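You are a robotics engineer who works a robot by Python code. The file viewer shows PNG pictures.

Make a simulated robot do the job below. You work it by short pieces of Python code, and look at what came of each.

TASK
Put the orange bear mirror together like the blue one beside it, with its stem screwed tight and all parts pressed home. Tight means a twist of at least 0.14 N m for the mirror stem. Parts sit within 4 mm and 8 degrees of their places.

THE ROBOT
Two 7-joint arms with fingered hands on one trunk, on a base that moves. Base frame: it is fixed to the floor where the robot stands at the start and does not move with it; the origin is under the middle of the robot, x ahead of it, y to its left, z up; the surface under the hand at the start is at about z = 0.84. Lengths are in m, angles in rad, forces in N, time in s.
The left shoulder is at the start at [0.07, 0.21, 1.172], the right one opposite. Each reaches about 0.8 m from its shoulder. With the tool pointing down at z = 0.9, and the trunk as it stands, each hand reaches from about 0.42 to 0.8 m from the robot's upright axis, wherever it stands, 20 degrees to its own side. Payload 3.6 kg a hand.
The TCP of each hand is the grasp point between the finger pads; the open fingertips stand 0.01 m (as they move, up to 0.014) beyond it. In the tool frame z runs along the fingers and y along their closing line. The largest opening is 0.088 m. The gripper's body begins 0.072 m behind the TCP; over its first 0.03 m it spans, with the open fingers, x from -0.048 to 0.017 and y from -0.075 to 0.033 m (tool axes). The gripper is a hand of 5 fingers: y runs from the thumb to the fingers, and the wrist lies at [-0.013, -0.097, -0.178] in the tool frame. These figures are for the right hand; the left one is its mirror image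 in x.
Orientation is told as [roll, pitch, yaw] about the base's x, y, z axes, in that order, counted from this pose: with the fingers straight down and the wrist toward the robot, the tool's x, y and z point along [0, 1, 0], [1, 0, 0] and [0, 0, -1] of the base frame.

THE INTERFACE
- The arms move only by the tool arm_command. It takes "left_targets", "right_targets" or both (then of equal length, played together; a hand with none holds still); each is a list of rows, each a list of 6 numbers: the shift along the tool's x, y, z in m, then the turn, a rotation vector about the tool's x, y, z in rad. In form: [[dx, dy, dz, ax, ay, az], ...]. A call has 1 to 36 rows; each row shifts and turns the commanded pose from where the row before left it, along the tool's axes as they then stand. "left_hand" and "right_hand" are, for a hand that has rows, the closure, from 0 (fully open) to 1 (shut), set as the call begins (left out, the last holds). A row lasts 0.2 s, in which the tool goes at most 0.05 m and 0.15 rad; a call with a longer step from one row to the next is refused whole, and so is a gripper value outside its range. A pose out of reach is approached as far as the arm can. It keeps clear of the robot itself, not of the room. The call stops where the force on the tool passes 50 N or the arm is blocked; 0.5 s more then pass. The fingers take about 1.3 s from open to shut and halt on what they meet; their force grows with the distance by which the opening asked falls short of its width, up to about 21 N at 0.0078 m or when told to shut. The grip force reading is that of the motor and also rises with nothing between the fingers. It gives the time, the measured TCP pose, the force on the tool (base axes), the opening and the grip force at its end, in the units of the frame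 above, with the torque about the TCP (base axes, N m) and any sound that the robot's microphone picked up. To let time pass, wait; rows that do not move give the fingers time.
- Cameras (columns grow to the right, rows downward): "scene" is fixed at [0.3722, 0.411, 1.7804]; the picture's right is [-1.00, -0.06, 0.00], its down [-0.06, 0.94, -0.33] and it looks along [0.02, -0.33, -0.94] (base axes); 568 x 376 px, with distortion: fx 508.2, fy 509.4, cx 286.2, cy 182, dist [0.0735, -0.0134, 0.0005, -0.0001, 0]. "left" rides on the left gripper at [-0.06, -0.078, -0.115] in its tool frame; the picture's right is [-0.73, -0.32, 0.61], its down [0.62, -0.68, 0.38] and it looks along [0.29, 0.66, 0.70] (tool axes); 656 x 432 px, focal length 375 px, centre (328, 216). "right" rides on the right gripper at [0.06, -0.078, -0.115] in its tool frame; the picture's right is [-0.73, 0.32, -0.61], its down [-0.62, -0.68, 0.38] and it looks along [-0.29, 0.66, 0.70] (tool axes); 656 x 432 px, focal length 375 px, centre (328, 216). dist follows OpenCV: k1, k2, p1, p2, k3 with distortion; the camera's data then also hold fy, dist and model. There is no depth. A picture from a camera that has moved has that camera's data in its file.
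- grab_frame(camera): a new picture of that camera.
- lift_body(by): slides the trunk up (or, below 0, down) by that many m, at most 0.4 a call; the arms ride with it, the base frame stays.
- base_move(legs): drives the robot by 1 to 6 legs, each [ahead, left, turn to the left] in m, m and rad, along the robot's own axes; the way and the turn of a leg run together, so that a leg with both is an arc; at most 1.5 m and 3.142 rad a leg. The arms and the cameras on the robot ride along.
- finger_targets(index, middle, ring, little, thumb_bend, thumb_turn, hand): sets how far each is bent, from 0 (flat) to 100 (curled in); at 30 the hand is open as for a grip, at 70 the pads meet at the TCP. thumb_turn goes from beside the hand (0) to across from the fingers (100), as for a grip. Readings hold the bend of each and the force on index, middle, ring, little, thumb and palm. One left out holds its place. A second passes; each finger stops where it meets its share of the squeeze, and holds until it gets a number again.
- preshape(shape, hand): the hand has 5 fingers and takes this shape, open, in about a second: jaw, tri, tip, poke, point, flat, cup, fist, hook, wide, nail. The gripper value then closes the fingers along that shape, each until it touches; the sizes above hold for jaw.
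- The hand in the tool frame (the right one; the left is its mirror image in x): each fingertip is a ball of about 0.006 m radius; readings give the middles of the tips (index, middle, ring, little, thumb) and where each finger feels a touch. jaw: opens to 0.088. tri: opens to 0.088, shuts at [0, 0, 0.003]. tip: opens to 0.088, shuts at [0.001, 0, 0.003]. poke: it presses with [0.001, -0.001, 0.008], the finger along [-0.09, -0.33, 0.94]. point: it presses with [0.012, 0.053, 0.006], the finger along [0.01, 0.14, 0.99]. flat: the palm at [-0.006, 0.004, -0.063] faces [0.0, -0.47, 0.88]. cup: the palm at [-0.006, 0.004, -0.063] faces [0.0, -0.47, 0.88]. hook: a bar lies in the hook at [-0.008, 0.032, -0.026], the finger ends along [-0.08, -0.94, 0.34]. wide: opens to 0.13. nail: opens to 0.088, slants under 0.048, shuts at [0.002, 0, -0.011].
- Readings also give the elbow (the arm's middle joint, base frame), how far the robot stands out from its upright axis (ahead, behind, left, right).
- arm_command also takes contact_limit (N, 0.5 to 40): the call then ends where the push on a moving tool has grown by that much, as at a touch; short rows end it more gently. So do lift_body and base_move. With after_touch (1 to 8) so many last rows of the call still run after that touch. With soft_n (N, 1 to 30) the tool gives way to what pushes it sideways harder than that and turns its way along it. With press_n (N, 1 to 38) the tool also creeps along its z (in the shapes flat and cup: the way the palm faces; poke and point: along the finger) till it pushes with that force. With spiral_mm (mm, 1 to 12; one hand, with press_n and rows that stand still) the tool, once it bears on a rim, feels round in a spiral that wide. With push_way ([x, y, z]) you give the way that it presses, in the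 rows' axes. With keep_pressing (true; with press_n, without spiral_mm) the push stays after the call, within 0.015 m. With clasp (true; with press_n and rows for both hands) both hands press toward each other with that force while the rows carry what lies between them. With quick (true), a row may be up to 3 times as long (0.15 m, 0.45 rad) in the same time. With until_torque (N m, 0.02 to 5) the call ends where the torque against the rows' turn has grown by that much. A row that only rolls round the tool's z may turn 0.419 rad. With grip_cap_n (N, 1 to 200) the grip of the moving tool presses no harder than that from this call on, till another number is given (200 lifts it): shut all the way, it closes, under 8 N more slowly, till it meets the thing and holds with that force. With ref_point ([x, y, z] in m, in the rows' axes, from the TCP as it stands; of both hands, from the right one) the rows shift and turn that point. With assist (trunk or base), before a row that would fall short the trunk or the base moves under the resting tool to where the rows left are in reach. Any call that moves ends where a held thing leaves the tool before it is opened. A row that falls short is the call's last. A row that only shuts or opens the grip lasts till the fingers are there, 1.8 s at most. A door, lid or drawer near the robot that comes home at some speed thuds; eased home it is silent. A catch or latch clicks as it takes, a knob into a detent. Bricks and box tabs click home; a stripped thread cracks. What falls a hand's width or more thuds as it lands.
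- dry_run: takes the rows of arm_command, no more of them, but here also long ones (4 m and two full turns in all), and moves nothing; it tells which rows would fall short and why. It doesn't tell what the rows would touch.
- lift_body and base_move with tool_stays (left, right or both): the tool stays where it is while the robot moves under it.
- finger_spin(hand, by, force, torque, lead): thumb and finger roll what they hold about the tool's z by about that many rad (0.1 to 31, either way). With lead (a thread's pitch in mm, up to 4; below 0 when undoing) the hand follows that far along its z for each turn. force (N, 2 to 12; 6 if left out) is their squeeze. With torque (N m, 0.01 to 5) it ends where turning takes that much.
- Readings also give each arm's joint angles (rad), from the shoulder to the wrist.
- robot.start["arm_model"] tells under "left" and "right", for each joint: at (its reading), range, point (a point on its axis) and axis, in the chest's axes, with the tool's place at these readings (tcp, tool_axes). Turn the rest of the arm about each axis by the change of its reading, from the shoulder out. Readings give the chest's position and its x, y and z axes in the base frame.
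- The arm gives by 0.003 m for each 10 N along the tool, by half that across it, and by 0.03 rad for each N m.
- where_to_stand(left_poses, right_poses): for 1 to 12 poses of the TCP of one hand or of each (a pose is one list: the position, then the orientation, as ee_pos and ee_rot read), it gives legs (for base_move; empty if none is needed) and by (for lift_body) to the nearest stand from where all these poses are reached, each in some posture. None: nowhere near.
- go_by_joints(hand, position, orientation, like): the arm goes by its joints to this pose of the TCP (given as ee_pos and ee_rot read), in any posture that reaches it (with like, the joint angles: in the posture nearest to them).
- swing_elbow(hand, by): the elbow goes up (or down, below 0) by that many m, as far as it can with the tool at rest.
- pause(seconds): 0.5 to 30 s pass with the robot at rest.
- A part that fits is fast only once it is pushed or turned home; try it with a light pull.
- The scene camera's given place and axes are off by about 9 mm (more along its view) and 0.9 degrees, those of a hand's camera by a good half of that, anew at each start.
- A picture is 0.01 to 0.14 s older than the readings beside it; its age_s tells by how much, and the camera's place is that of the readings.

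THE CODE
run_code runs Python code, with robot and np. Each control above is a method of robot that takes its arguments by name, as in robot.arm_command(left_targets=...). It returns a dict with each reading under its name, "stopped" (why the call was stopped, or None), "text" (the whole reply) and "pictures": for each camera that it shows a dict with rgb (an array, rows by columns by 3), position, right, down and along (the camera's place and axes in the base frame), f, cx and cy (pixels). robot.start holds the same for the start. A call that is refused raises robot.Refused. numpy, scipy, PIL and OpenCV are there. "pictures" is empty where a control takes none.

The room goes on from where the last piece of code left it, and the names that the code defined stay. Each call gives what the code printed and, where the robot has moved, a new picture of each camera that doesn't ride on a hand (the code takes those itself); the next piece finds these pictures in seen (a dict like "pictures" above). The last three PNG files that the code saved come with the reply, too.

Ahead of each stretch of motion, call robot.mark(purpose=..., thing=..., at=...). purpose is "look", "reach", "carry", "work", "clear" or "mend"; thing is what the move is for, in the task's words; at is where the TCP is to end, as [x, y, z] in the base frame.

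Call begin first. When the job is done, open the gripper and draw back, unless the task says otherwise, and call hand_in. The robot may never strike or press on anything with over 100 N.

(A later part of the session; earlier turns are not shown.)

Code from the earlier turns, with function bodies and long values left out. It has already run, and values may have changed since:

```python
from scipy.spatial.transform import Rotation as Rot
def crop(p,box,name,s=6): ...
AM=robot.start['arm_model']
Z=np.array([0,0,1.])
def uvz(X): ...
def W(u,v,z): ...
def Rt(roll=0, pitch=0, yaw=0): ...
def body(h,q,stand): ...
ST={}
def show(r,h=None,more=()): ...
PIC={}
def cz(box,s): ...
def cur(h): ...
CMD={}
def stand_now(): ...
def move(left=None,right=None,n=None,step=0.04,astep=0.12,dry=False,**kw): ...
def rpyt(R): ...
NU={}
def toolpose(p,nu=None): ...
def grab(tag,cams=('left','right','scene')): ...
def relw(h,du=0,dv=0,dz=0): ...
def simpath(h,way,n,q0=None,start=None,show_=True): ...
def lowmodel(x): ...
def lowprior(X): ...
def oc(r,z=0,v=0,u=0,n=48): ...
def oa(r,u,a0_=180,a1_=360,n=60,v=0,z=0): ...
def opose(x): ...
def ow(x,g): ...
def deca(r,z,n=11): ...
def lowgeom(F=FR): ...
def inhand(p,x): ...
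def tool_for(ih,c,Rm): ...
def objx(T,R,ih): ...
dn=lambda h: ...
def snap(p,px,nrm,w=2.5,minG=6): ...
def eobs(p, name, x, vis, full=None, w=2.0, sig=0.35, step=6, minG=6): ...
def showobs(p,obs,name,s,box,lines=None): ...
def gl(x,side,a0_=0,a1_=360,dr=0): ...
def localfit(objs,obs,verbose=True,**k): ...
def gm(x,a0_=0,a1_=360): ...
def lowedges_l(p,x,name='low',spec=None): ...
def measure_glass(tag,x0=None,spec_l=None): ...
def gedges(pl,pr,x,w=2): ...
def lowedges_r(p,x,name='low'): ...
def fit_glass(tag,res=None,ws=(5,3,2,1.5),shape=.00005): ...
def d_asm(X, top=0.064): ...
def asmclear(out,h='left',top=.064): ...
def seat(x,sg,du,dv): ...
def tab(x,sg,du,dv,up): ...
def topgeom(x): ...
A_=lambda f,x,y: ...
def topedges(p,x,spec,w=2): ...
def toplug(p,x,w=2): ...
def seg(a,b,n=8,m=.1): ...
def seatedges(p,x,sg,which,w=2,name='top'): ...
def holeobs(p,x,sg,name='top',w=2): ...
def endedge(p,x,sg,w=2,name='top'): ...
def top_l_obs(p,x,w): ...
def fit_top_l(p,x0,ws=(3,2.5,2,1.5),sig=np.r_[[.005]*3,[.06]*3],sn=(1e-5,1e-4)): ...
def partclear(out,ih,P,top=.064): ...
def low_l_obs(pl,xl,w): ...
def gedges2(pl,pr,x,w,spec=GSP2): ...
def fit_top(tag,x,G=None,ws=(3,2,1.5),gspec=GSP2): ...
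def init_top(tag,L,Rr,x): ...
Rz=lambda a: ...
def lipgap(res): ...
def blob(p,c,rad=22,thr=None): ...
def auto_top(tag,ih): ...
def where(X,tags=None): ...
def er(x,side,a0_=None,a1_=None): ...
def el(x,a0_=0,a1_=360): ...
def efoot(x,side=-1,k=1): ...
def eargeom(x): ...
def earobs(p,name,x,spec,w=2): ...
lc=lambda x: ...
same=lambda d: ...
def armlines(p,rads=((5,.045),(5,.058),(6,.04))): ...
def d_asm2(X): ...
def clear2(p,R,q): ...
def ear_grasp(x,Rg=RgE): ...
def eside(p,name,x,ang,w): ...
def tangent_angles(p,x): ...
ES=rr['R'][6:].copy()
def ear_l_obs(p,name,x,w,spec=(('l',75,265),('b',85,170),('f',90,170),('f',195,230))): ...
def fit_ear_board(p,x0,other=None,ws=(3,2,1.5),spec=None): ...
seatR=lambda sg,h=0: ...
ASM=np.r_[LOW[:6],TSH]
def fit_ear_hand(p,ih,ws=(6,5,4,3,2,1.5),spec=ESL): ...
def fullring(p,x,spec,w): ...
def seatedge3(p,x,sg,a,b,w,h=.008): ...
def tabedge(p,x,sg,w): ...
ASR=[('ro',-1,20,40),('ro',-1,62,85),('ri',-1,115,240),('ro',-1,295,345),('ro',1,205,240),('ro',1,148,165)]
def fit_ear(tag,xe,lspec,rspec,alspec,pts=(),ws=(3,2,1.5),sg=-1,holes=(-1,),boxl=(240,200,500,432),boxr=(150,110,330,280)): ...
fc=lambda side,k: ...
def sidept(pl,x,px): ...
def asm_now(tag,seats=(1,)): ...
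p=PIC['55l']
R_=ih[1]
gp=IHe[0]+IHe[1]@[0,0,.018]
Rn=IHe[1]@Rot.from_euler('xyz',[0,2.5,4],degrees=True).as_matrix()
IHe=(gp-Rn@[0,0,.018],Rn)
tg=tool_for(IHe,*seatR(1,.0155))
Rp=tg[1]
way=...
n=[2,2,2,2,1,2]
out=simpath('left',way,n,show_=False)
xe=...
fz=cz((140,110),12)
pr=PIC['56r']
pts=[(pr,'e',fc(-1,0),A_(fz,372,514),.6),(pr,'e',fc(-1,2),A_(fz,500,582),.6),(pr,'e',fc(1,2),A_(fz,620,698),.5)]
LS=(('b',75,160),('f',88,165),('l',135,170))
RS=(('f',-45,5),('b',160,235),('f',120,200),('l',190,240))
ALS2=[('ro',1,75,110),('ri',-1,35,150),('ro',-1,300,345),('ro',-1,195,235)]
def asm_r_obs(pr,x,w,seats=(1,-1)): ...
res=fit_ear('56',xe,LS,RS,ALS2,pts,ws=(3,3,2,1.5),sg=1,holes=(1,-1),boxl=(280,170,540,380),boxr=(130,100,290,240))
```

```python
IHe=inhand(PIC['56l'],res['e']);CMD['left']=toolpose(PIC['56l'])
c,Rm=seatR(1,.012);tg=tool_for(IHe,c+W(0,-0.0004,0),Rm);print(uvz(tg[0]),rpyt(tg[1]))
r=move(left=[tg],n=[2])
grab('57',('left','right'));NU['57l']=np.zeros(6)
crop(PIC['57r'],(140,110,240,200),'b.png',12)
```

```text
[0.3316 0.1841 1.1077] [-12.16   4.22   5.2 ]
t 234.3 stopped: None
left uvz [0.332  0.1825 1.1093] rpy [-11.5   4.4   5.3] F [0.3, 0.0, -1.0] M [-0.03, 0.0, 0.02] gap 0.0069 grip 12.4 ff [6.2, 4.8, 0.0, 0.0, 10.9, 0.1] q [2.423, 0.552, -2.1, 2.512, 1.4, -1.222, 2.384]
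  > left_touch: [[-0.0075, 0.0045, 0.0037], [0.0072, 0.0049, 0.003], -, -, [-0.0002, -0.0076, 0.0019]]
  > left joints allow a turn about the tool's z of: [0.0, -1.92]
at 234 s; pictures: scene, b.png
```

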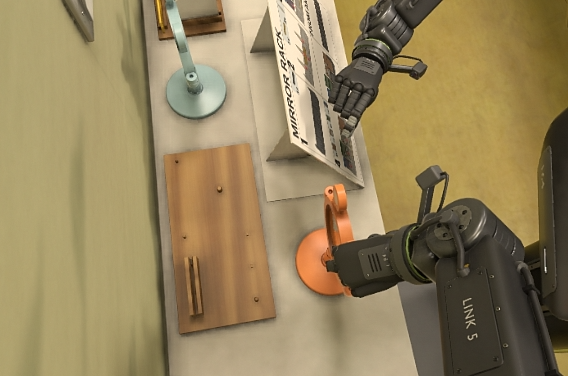

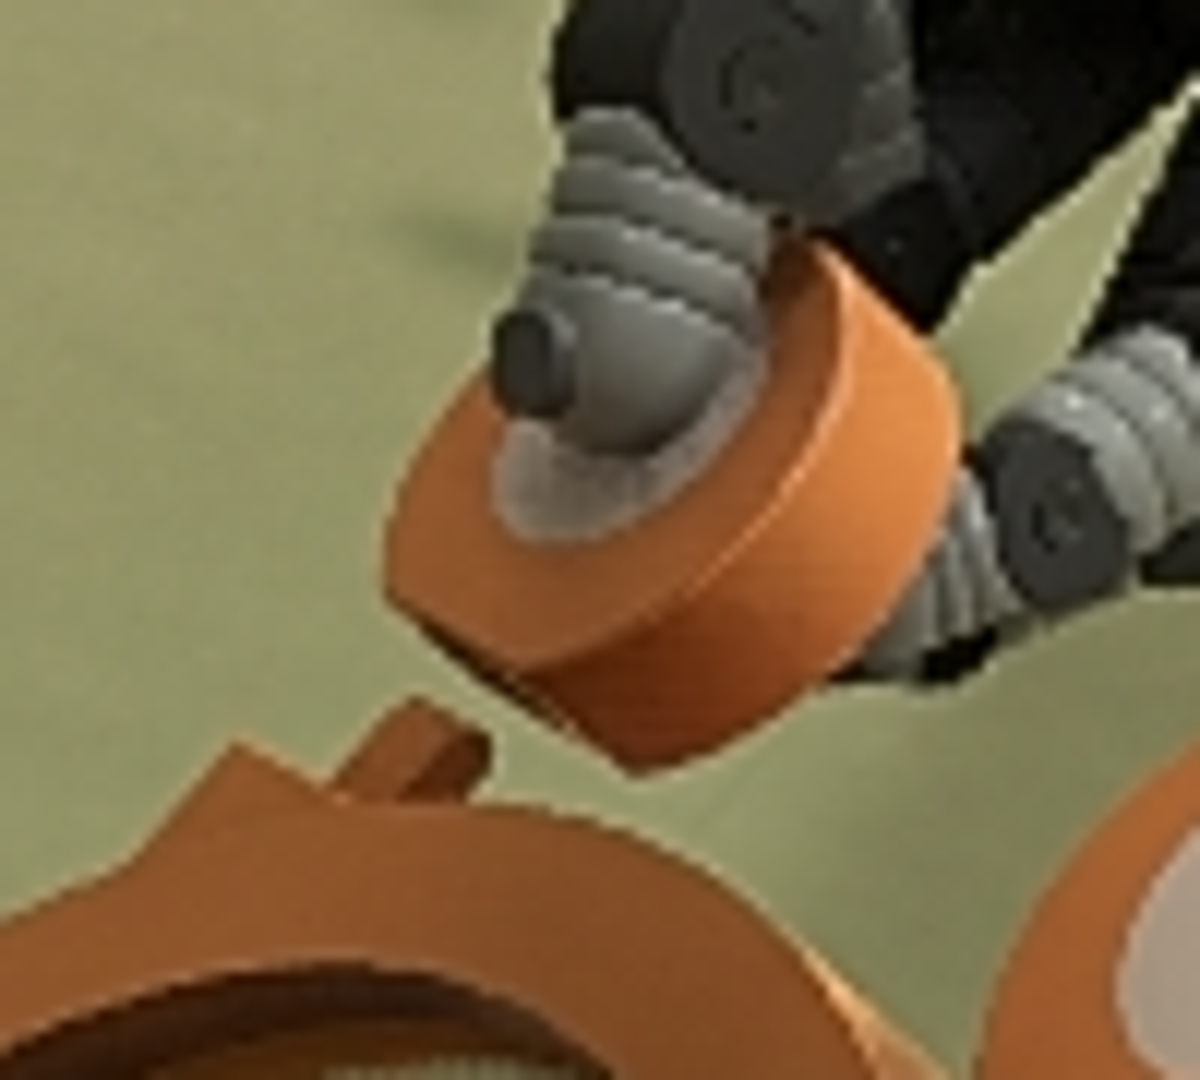

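```python
pr=PIC['57r'];pl=PIC['57l'];xe=np.r_[objx(*toolpose(pl),IHe),ES]
pts=[(pr,'e',fc(-1,0),A_(fz,383,594),.6),(pr,'e',fc(-1,2),A_(fz,520,672),.6),(pr,'e',fc(1,2),A_(fz,636,778),.5)]
res=fit_ear('57',xe,LS,RS,ALS2,pts,ws=(3,3,2,1.5),sg=1,holes=(1,-1),boxl=(280,170,540,380),boxr=(130,100,290,240))
showobs(pr,pts,'b.png',12,(140,110,240,200),[ow(res['top'],g) for g in topgeom(res['top'])]+[ow(res['e'],g) for g in eargeom(res['e'])])
```

```text
cost 31.5
57r:0.1 57r:1.0 57r:0.1 57r:0.1 57r:0.0 57r:0.1 57r:0.2 57r:0.3 57l:0.2 57l:0.4 57l:0.2 57l:0.1 57l:0.3 57l:0.2 57l:0.4 57l:0.2 57l:0.3 57l:0.2 57r:0.2 57r:0.6 57r:0.5 57r:0.2 57r:0.3 57r:0.3 57r:0.3
e [0.3303 0.1817 1.0871] [0.19 0.2  0.54] [0.0184 0.0058 0.016  0.011  0.0182] sd [0.35 0.48 0.39] [1.2  0.49 0.31]
top [0.3301 0.1398 1.0103] [-0.06  0.    0.46] [0.0119 0.0433 0.0638 0.0059 0.0087 0.001  0.004  0.0095] sd [0.29 0.29 0.29] [0.1  0.08 0.08]
nu {'57l': [-0.4, 0.4, 1.2, 0.0, -0.0, 0.0], '57r': [1.0, -0.7, -2.6, -0.1, -0.2, -0.2]}
foot rel seat [ 0.61 -1.57 13.06] rot [0.3 0.2 0.1]
at 234 s; pictures: a.png, b.png
```

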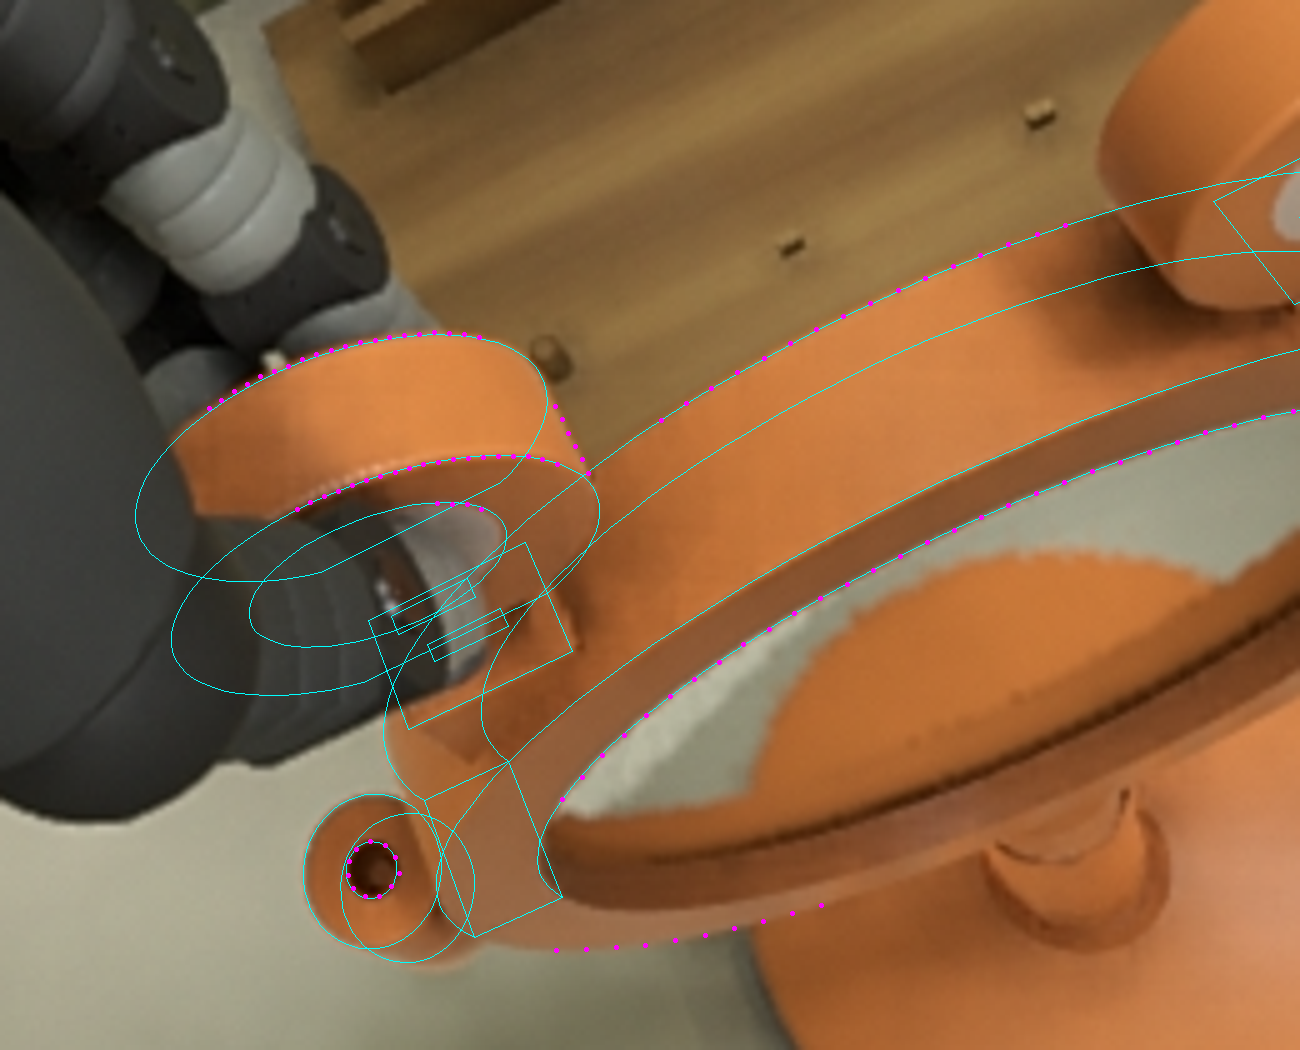

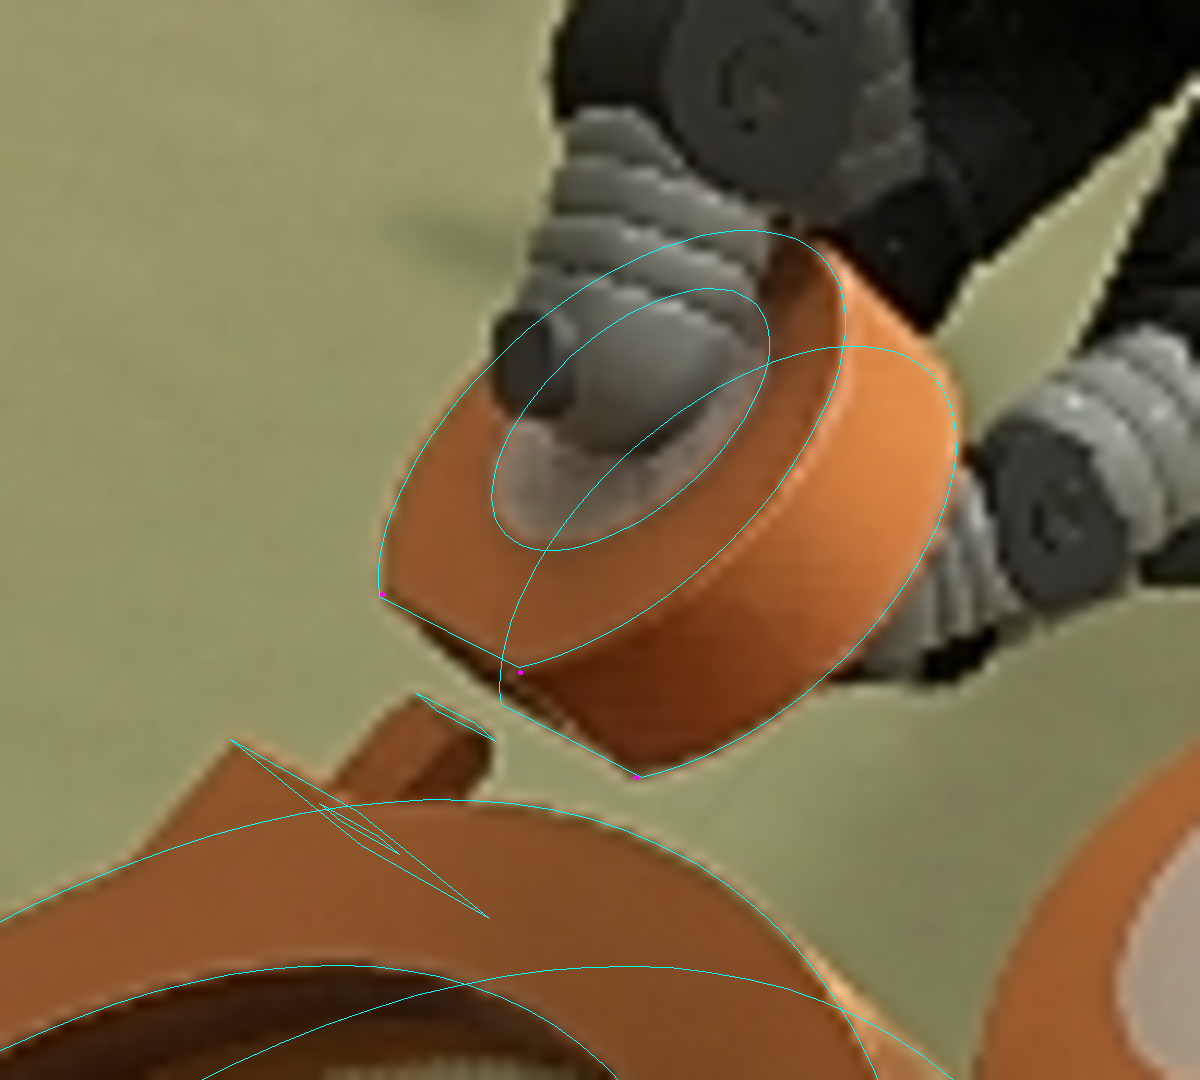

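```python
CMD['left']=toolpose(PIC['57l'])
ts=[relw('left',-0.0006,0.0008,-dz) for dz in(0.0012,0.0045,0.0143)]
r=move(left=ts,n=[1,1,3],contact_limit=3)
grab('58',('left','right'))
crop(PIC['58r'],(130,110,300,260),'b.png',7);crop(PIC['58l'],(280,140,620,400),'a.png',4)
```

```text
DRY 5 left hand would fall short: row 1 (row 1: joint 4 at its end (1 is at the shoulder); short by 0.003 m and 0.0 rad; the last pose is in reach with the trunk moved by -0.05 m; with assist the robot looks for a place from which the rows are in reach)
left fingertips at the last pose, as now bent (base frame): [[0.289, 0.25, 1.089], [0.286, 0.264, 1.087], [0.269, 0.286, 1.142], [0.265, 0.296, 1.144], [0.268, 0.251, 1.091]]
at 234 s; pictures: scene, b.png, a.png
```

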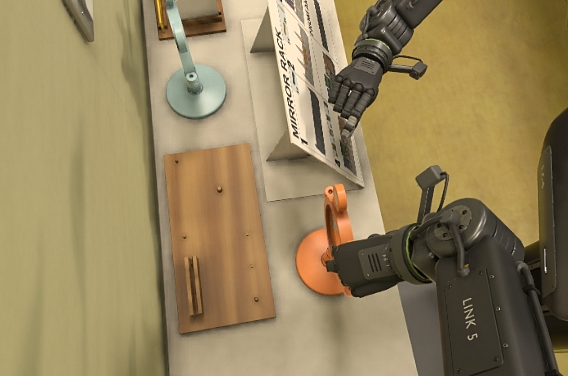

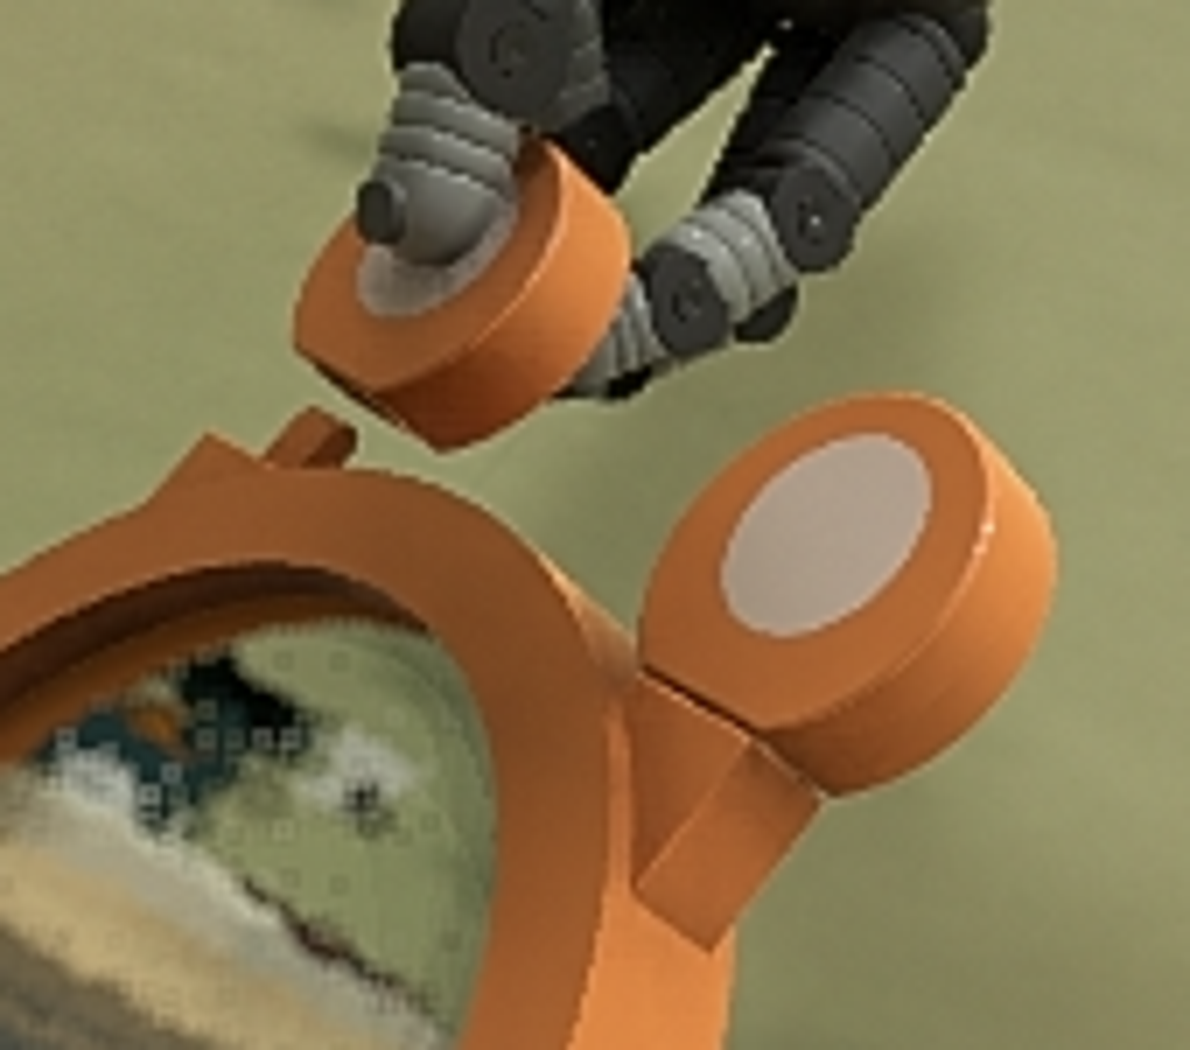

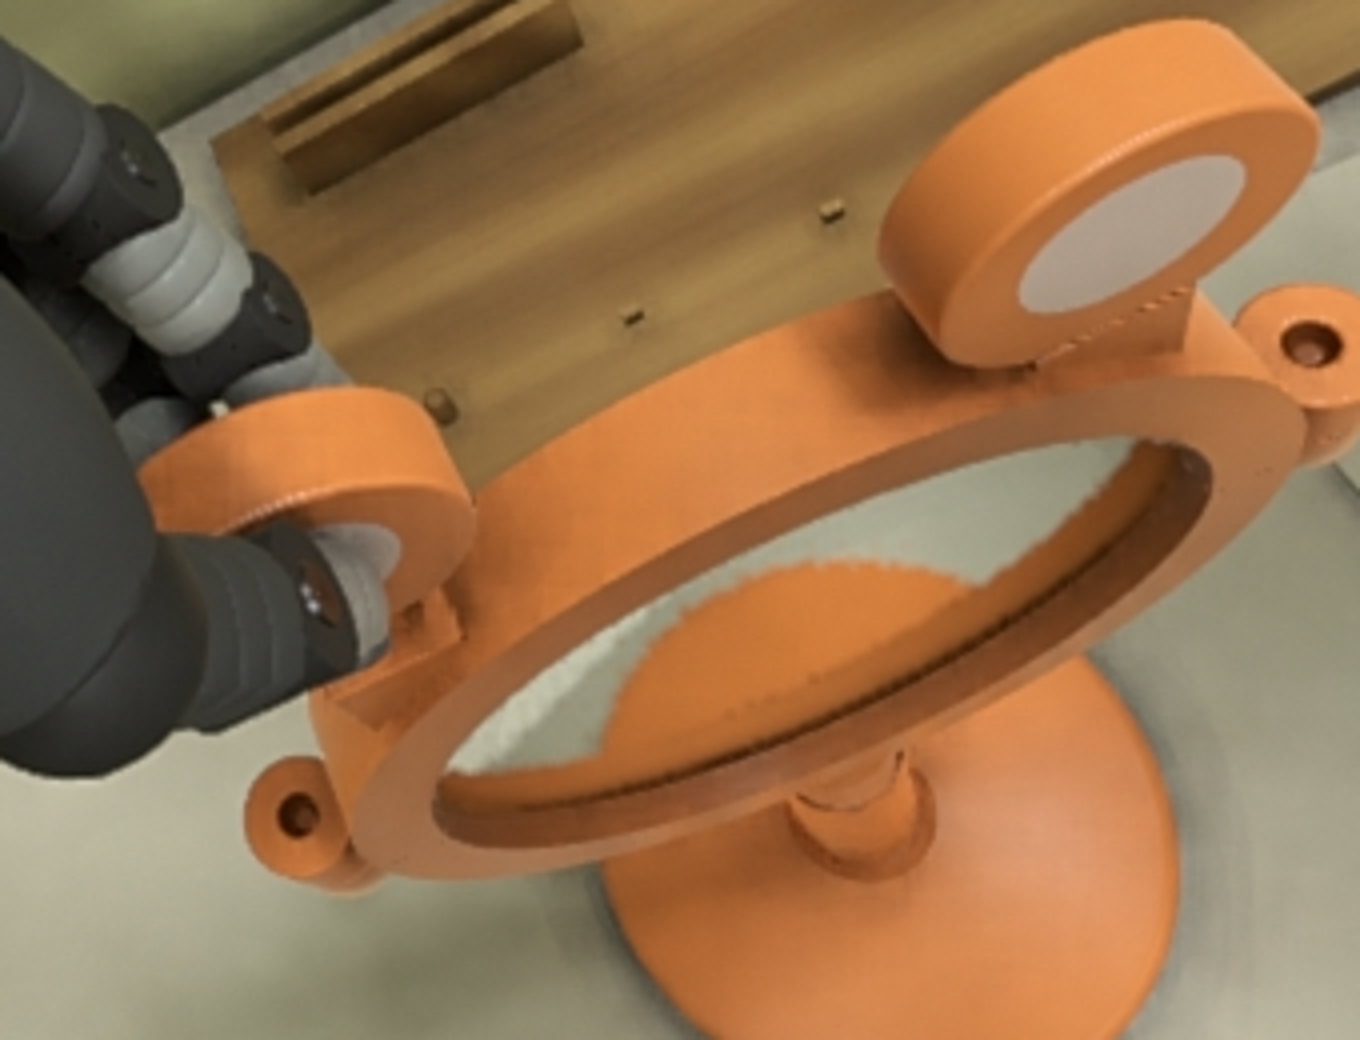

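```python
q=np.array(ST['left_joint angles']);T,RT,pp,pl_=body('left',q,stand_now())
print(np.array(AM['left']['range']).round(3).tolist());print('shoulder',uvz(pp[1]),'wrist',uvz(pp[5]),'dist',np.linalg.norm(pp[5]-pp[1]),uvz((pp[5]-pp[1])/np.linalg.norm(pp[5]-pp[1])))
CMD['left']=tg
c,Rm=seatR(1,0)
def eway(rot,hs=(.0122,.0085,-.001)):
    Rr=Rm@Rot.from_euler('xyz',rot,degrees=True).as_matrix()
    return [tool_for(IHe,c+Z*h+W(0,-0.0004,0),Rr) for h in hs]
for rot in[(0,0,0),(1,0,0),(0,1,0),(1,1,1),(1,1,2),(1.5,1.5,2)]:
    w=eway(rot);print(rot,[round(np.linalg.norm(p_+R_@[0.013,-.097,-.178]-pp[1]),4) for p_,R_ in w]);move(left=w,n=[1,1,3],dry=True)
print(round(np.linalg.norm(toolpose(PIC['57l'])[0]+toolpose(PIC['57l'])[1]@[0.013,-.097,-.178]-pp[1]),4))
```

```text
[[-1.152, 2.967], [-0.401, 2.566], [-2.566, 2.566], [0.035, 2.513], [-2.862, 2.862], [-1.414, 1.414], [-3.002, 3.002]]
shoulder [0.0838 0.3944 1.2293] wrist [0.2412 0.2217 1.2882] dist 0.24098137030256803 [ 0.6532 -0.7167  0.2442]
(0, 0, 0) [np.float64(0.2384), np.float64(0.2376), np.float64(0.2356)]
DRY 5 left hand would fall short: row 3 (row 3: joint 4 at its end (1 is at the shoulder); short by 0.005 m and 0.0 rad; the last pose is in reach with the trunk moved by -0.05 m; with assist the robot looks for a place from which the rows are in reach)
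left fingertips at the last pose, as now bent (base frame): [[0.289, 0.249, 1.091], [0.286, 0.264, 1.088], [0.27, 0.285, 1.143], [0.265, 0.295, 1.145], [0.269, 0.25, 1.093]]
(1, 0, 0) [np.float64(0.2411), np.float64(0.2403), np.float64(0.2383)]
DRY 5 every row is in reach
left fingertips at the last pose, as now bent (base frame): [[0.29, 0.249, 1.091], [0.287, 0.263, 1.089], [0.27, 0.284, 1.144], [0.266, 0.294, 1.146], [0.269, 0.25, 1.093]]
(0, 1, 0) [np.float64(0.2411), np.float64(0.2402), np.float64(0.2383)]
DRY 5 every row is in reach
left fingertips at the last pose, as now bent (base frame): [[0.29, 0.249, 1.091], [0.287, 0.264, 1.088], [0.271, 0.286, 1.143], [0.267, 0.295, 1.145], [0.27, 0.25, 1.093]]
(1, 1, 1) [np.float64(0.2443), np.float64(0.2435), np.float64(0.2415)]
DRY 5 every row is in reach
left fingertips at the last pose, as now bent (base frame): [[0.29, 0.249, 1.09], [0.287, 0.264, 1.088], [0.271, 0.284, 1.144], [0.266, 0.294, 1.146], [0.27, 0.249, 1.093]]
(1, 1, 2) [np.float64(0.2449), np.float64(0.2441), np.float64(0.2421)]
DRY 5 every row is in reach
left fingertips at the last pose, as now bent (base frame): [[0.29, 0.249, 1.09], [0.287, 0.264, 1.088], [0.27, 0.284, 1.144], [0.266, 0.294, 1.146], [0.27, 0.249, 1.093]]
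(1.5, 1.5, 2) [np.float64(0.2476), np.float64(0.2467), np.float64(0.2447)]
DRY 5 every row is in reach
left fingertips at the last pose, as now bent (base frame): [[0.29, 0.249, 1.09], [0.287, 0.264, 1.088], [0.271, 0.284, 1.144], [0.266, 0.293, 1.146], [0.27, 0.249, 1.093]]
0.242
at 234 s; pictures: scene
```

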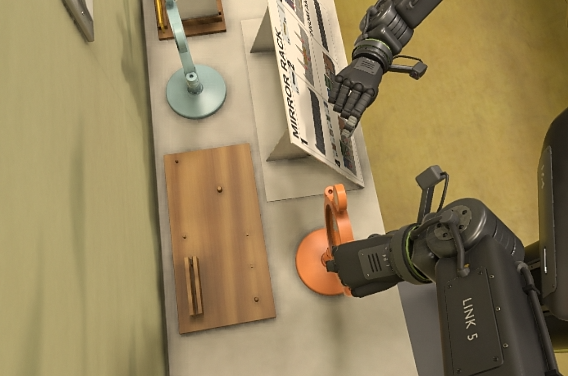

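```python
w=eway((1.5,1.5,1.5))
r=move(left=w[:1],n=[1])
grab('59',('left','right'));NU['59l']=np.zeros(6)
pr=PIC['59r'];pl=PIC['59l'];xe=np.r_[objx(*toolpose(pl),IHe),ES]
crop(pr,(140,110,240,200),'b.png',12)
```

```text
t 235.2 stopped: None
left uvz [0.3332 0.1839 1.108 ] rpy [-10.3   5.6   6.9] F [0.0, 1.1, -0.2] M [0.0, 0.01, -0.01] gap 0.0069 grip 12.4 ff [6.2, 4.8, 0.0, 0.1, 11.0, 0.0] q [2.419, 0.539, -2.094, 2.487, 1.447, -1.234, 2.374]
  > left_touch: [[-0.0079, 0.0036, 0.0042], [0.0069, 0.0055, 0.0028], -, -, [-0.0003, -0.0088, 0.0015]]
  > left joints allow a turn about the tool's z of: [0.0, -1.745]
at 235 s; pictures: scene, b.png
```

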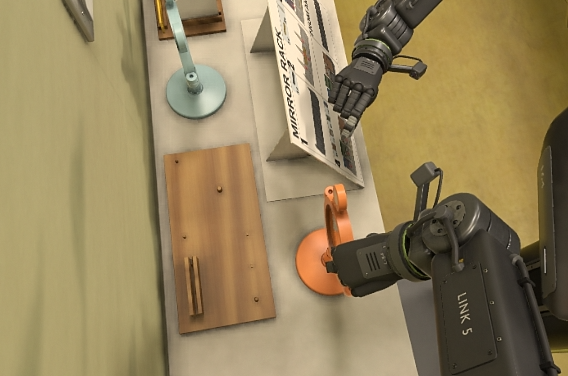

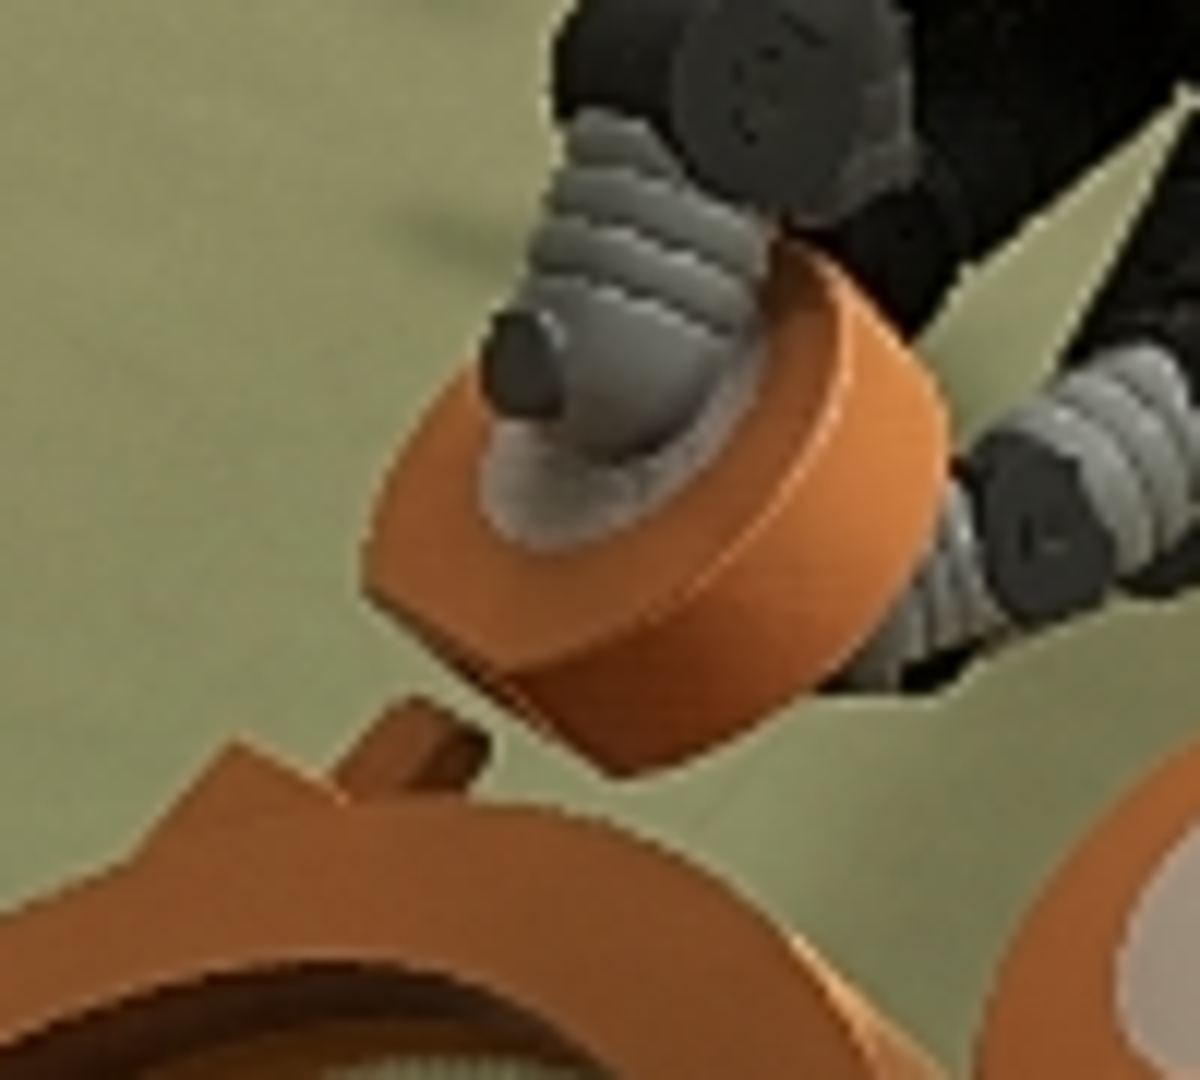

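```python
pts=[(pr,'e',fc(-1,0),A_(fz,360,588),.6),(pr,'e',fc(-1,2),A_(fz,500,675),.6),(pr,'e',fc(1,2),A_(fz,618,782),.5)]
res=fit_ear('59',xe,LS,RS,ALS2,pts,ws=(3,3,2,1.5),sg=1,holes=(1,-1),boxl=(280,170,540,380),boxr=(130,100,290,240))
showobs(pr,pts,'b.png',12,(140,110,240,200),[ow(res['top'],g) for g in topgeom(res['top'])]+[ow(res['e'],g) for g in eargeom(res['e'])])
```

```text
cost 29.8
59r:0.1 59r:0.9 59r:0.1 59r:0.1 59r:0.2 59r:0.1 59r:0.3 59r:0.3 59l:0.2 59l:0.2 59l:0.1 59l:0.1 59l:0.2 59l:0.3 59l:0.4 59l:0.2 59l:0.3 59l:0.3 59r:0.2 59r:0.6 59r:0.5 59r:0.2 59r:0.2 59r:0.3 59r:0.2
e [0.3301 0.1826 1.0863] [1.29 1.6  2.04] [0.0184 0.0058 0.016  0.011  0.0182] sd [0.35 0.47 0.38] [1.15 0.48 0.32]
top [0.33   0.1398 1.0103] [-0.06  0.02  0.44] [0.0119 0.0433 0.0638 0.0059 0.0087 0.001  0.004  0.0095] sd [0.29 0.29 0.29] [0.1  0.08 0.08]
nu {'59l': [0.0, 0.5, 1.1, 0.0, -0.0, 0.0], '59r': [1.1, -0.5, -2.6, -0.1, -0.2, -0.1]}
foot rel seat [ 0.31 -0.64 12.28] rot [1.4 1.6 1.6]
at 235 s; pictures: a.png, b.png
```

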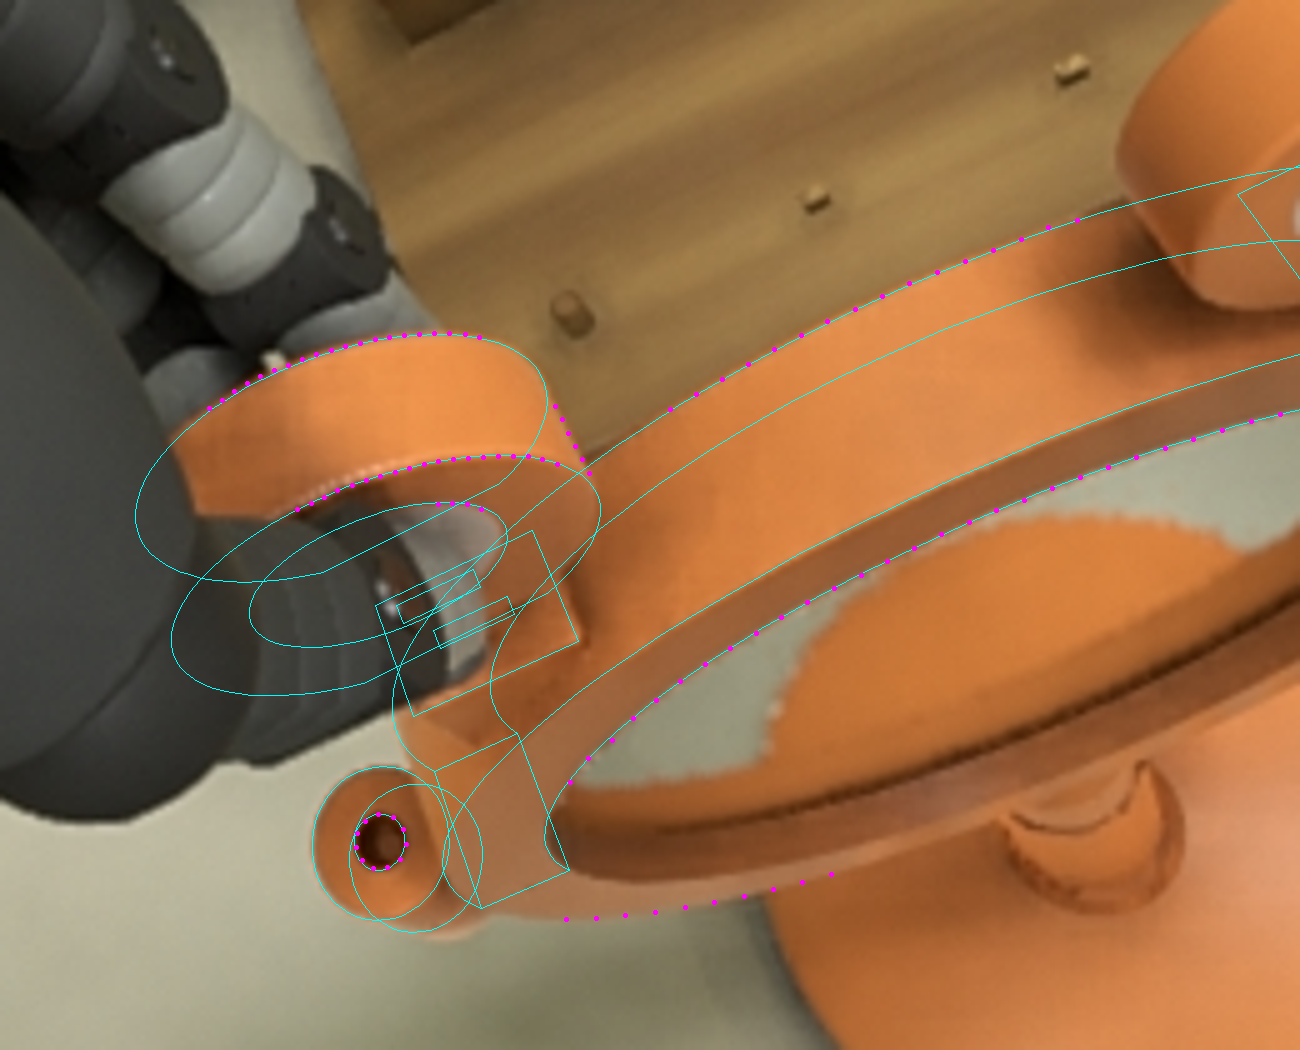

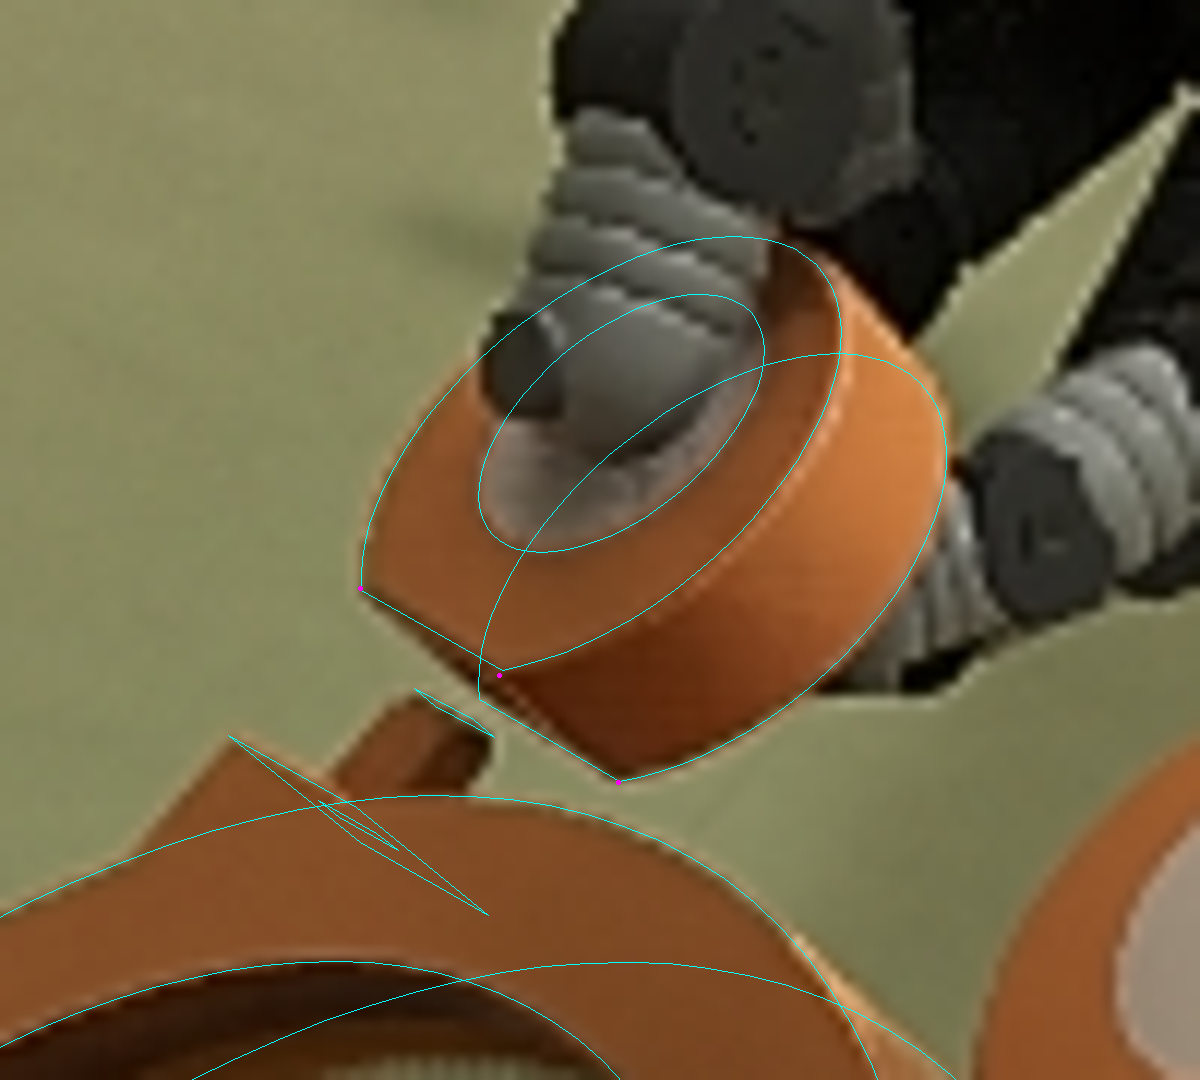

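```python
ts=[relw('left',-0.0003,0,-dz) for dz in(0.0035,0.0135)]
r=move(left=ts,n=[1,3],contact_limit=3)
grab('60',('left','right'))
crop(PIC['60r'],(130,110,300,260),'b.png',7);crop(PIC['60l'],(280,140,620,400),'a.png',4)
```

```text
t 236.8 stopped: stopped in row 4 (left hand): the force on the tool changed by as much as was asked; the commanded pose now lies on the row's line, as far along as the tool got
left uvz [0.3307 0.1822 1.0973] rpy [-10.3   5.5   6.9] F [-0.1, 0.6, 0.3] M [-0.06, 0.0, 0.01] gap 0.0069 grip 11.6 ff [6.3, 4.6, 0.0, 0.0, 11.4, 0.0] q [2.389, 0.527, -2.11, 2.498, 1.401, -1.232, 2.409]
  > left_touch: [[-0.0084, 0.0038, 0.004], [0.007, 0.005, 0.003], -, -, [-0.0022, -0.008, 0.0019]]
  > left joints allow a turn about the tool's z of: [0.0, -1.745]
  > heard: snap
  > stopped in row 4 (left hand): the force on the tool changed by as much as was asked; the commanded pose now lies on the row's line, as far along as the tool got
at 237 s; pictures: scene, b.png, a.png
```

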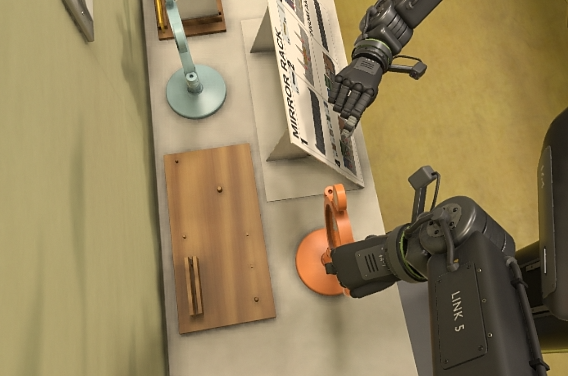

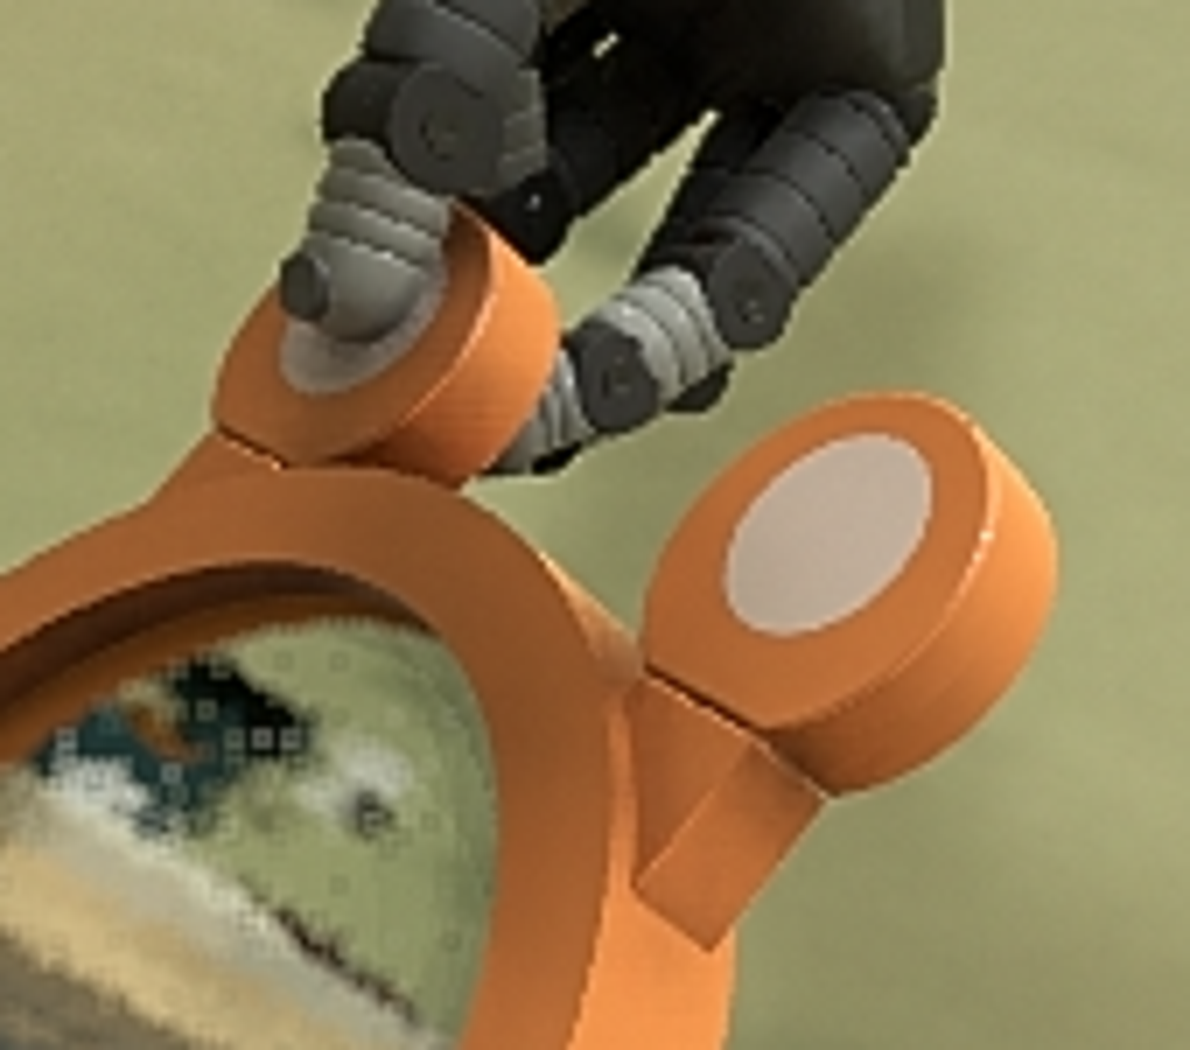

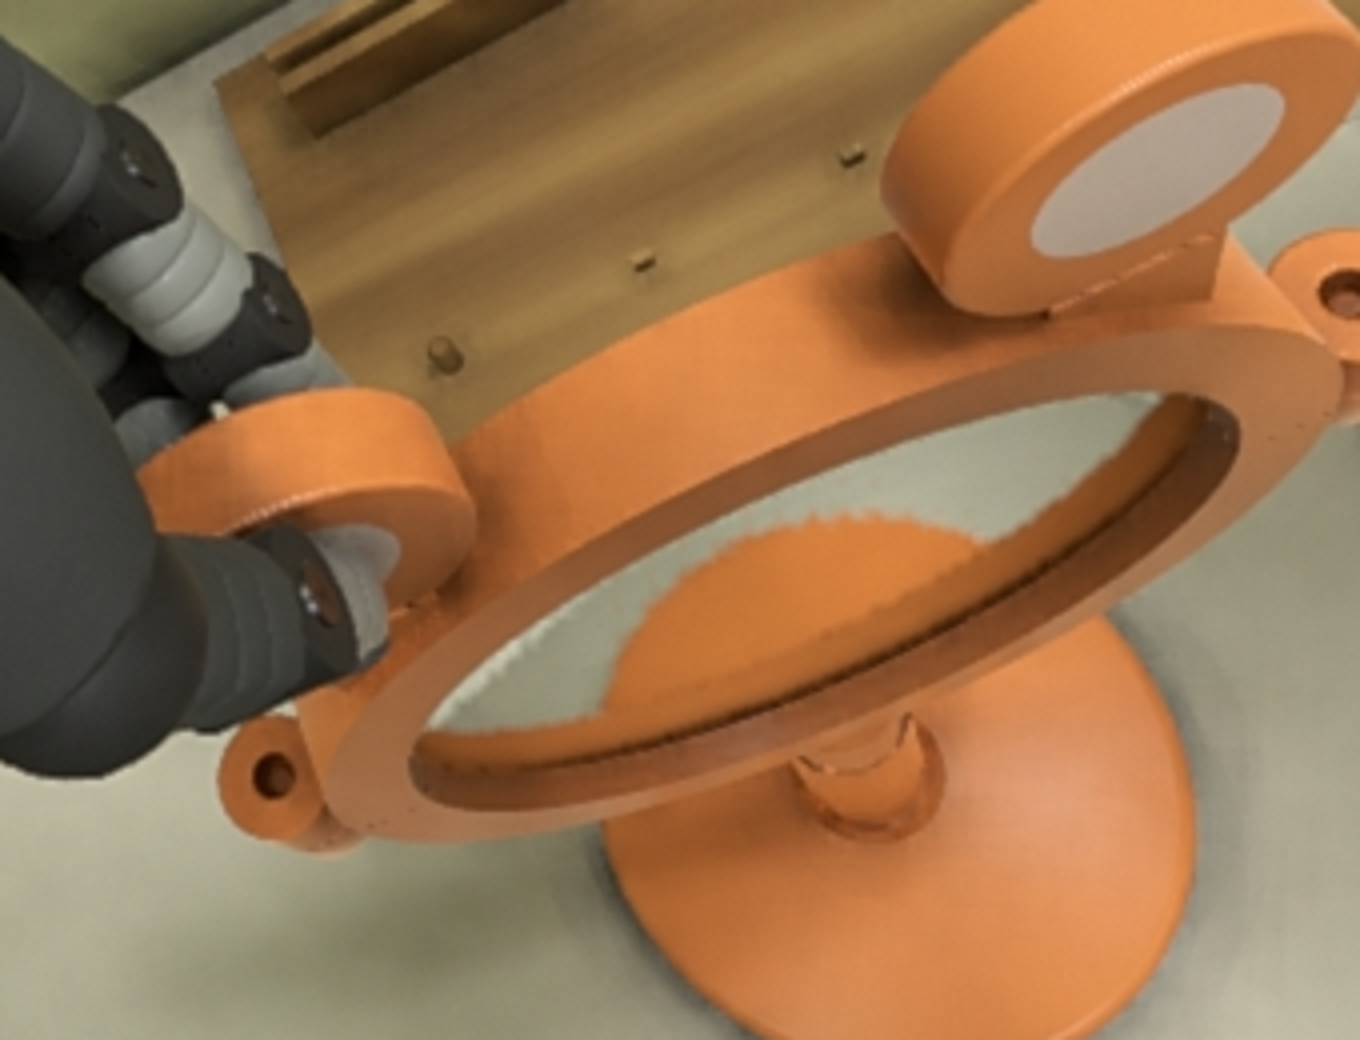

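```python
robot.mark(purpose="work",thing="second ear",at=list(map(float,CMD['left'][0])))
r=robot.arm_command(left_targets=[[0]*6]*4,press_n=6,push_way=dn('left'));show(r,'left');CMD['left']=cur('left')
p0,R0=CMD['left']
way=[(p0+Z*0.002,R0),(p0+Z*0.04,R0),(W(0.325,0.20,1.225),Rt(-8,6,7))]
robot.mark(purpose="clear",thing="bear mirror",at=list(map(float,way[-1][0])))
r=move(left=way,n=[2,2,3],left_hand=0.0)
grab('61')
crop(PIC['61l'],(0,0,656,432),'a.png',2);crop(PIC['61r'],(0,100,330,432),'b.png',4);crop(PIC['61s'],(140,0,420,350),'c.png',4)
```

```text
t 237.7 stopped: None
left uvz [0.3327 0.1825 1.0962] rpy [-10.3   5.5   6.9] F [0.0, 0.0, 5.7] M [-0.03, -0.01, 0.03] gap 0.0072 grip 11.9 ff [6.8, 4.7, 0.0, 0.0, 11.7, 0.1] q [2.386, 0.527, -2.114, 2.498, 1.395, -1.232, 2.412]
  > left_mean force: [-0.47, 0.17, 3.91]
  > left_touch: [[-0.0088, 0.0032, 0.0036], [0.0075, 0.0036, 0.0029], -, -, [-0.0001, -0.0081, 0.0023]]
  > right_mean force: [-0.35, 0.01, -0.14]
  > left joints allow a turn about the tool's z of: [0.0, -1.745]
t 240.2 stopped: None
left uvz [0.3219 0.2026 1.2223] rpy [-8.2  6.   6.9] F [0.0, -0.2, 0.6] M [0.0, 0.01, 0.0] gap 0.0868 grip 0.1 ff [0.0, 0.0, 0.0, 0.0, 0.0, 0.0] q [2.752, 0.632, -2.028, 2.34, 1.909, -1.311, 1.976]
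  > left joints allow a turn about the tool's z of: [2.793, -0.873]
at 240 s; pictures: scene, a.png, b.png, c.png
```

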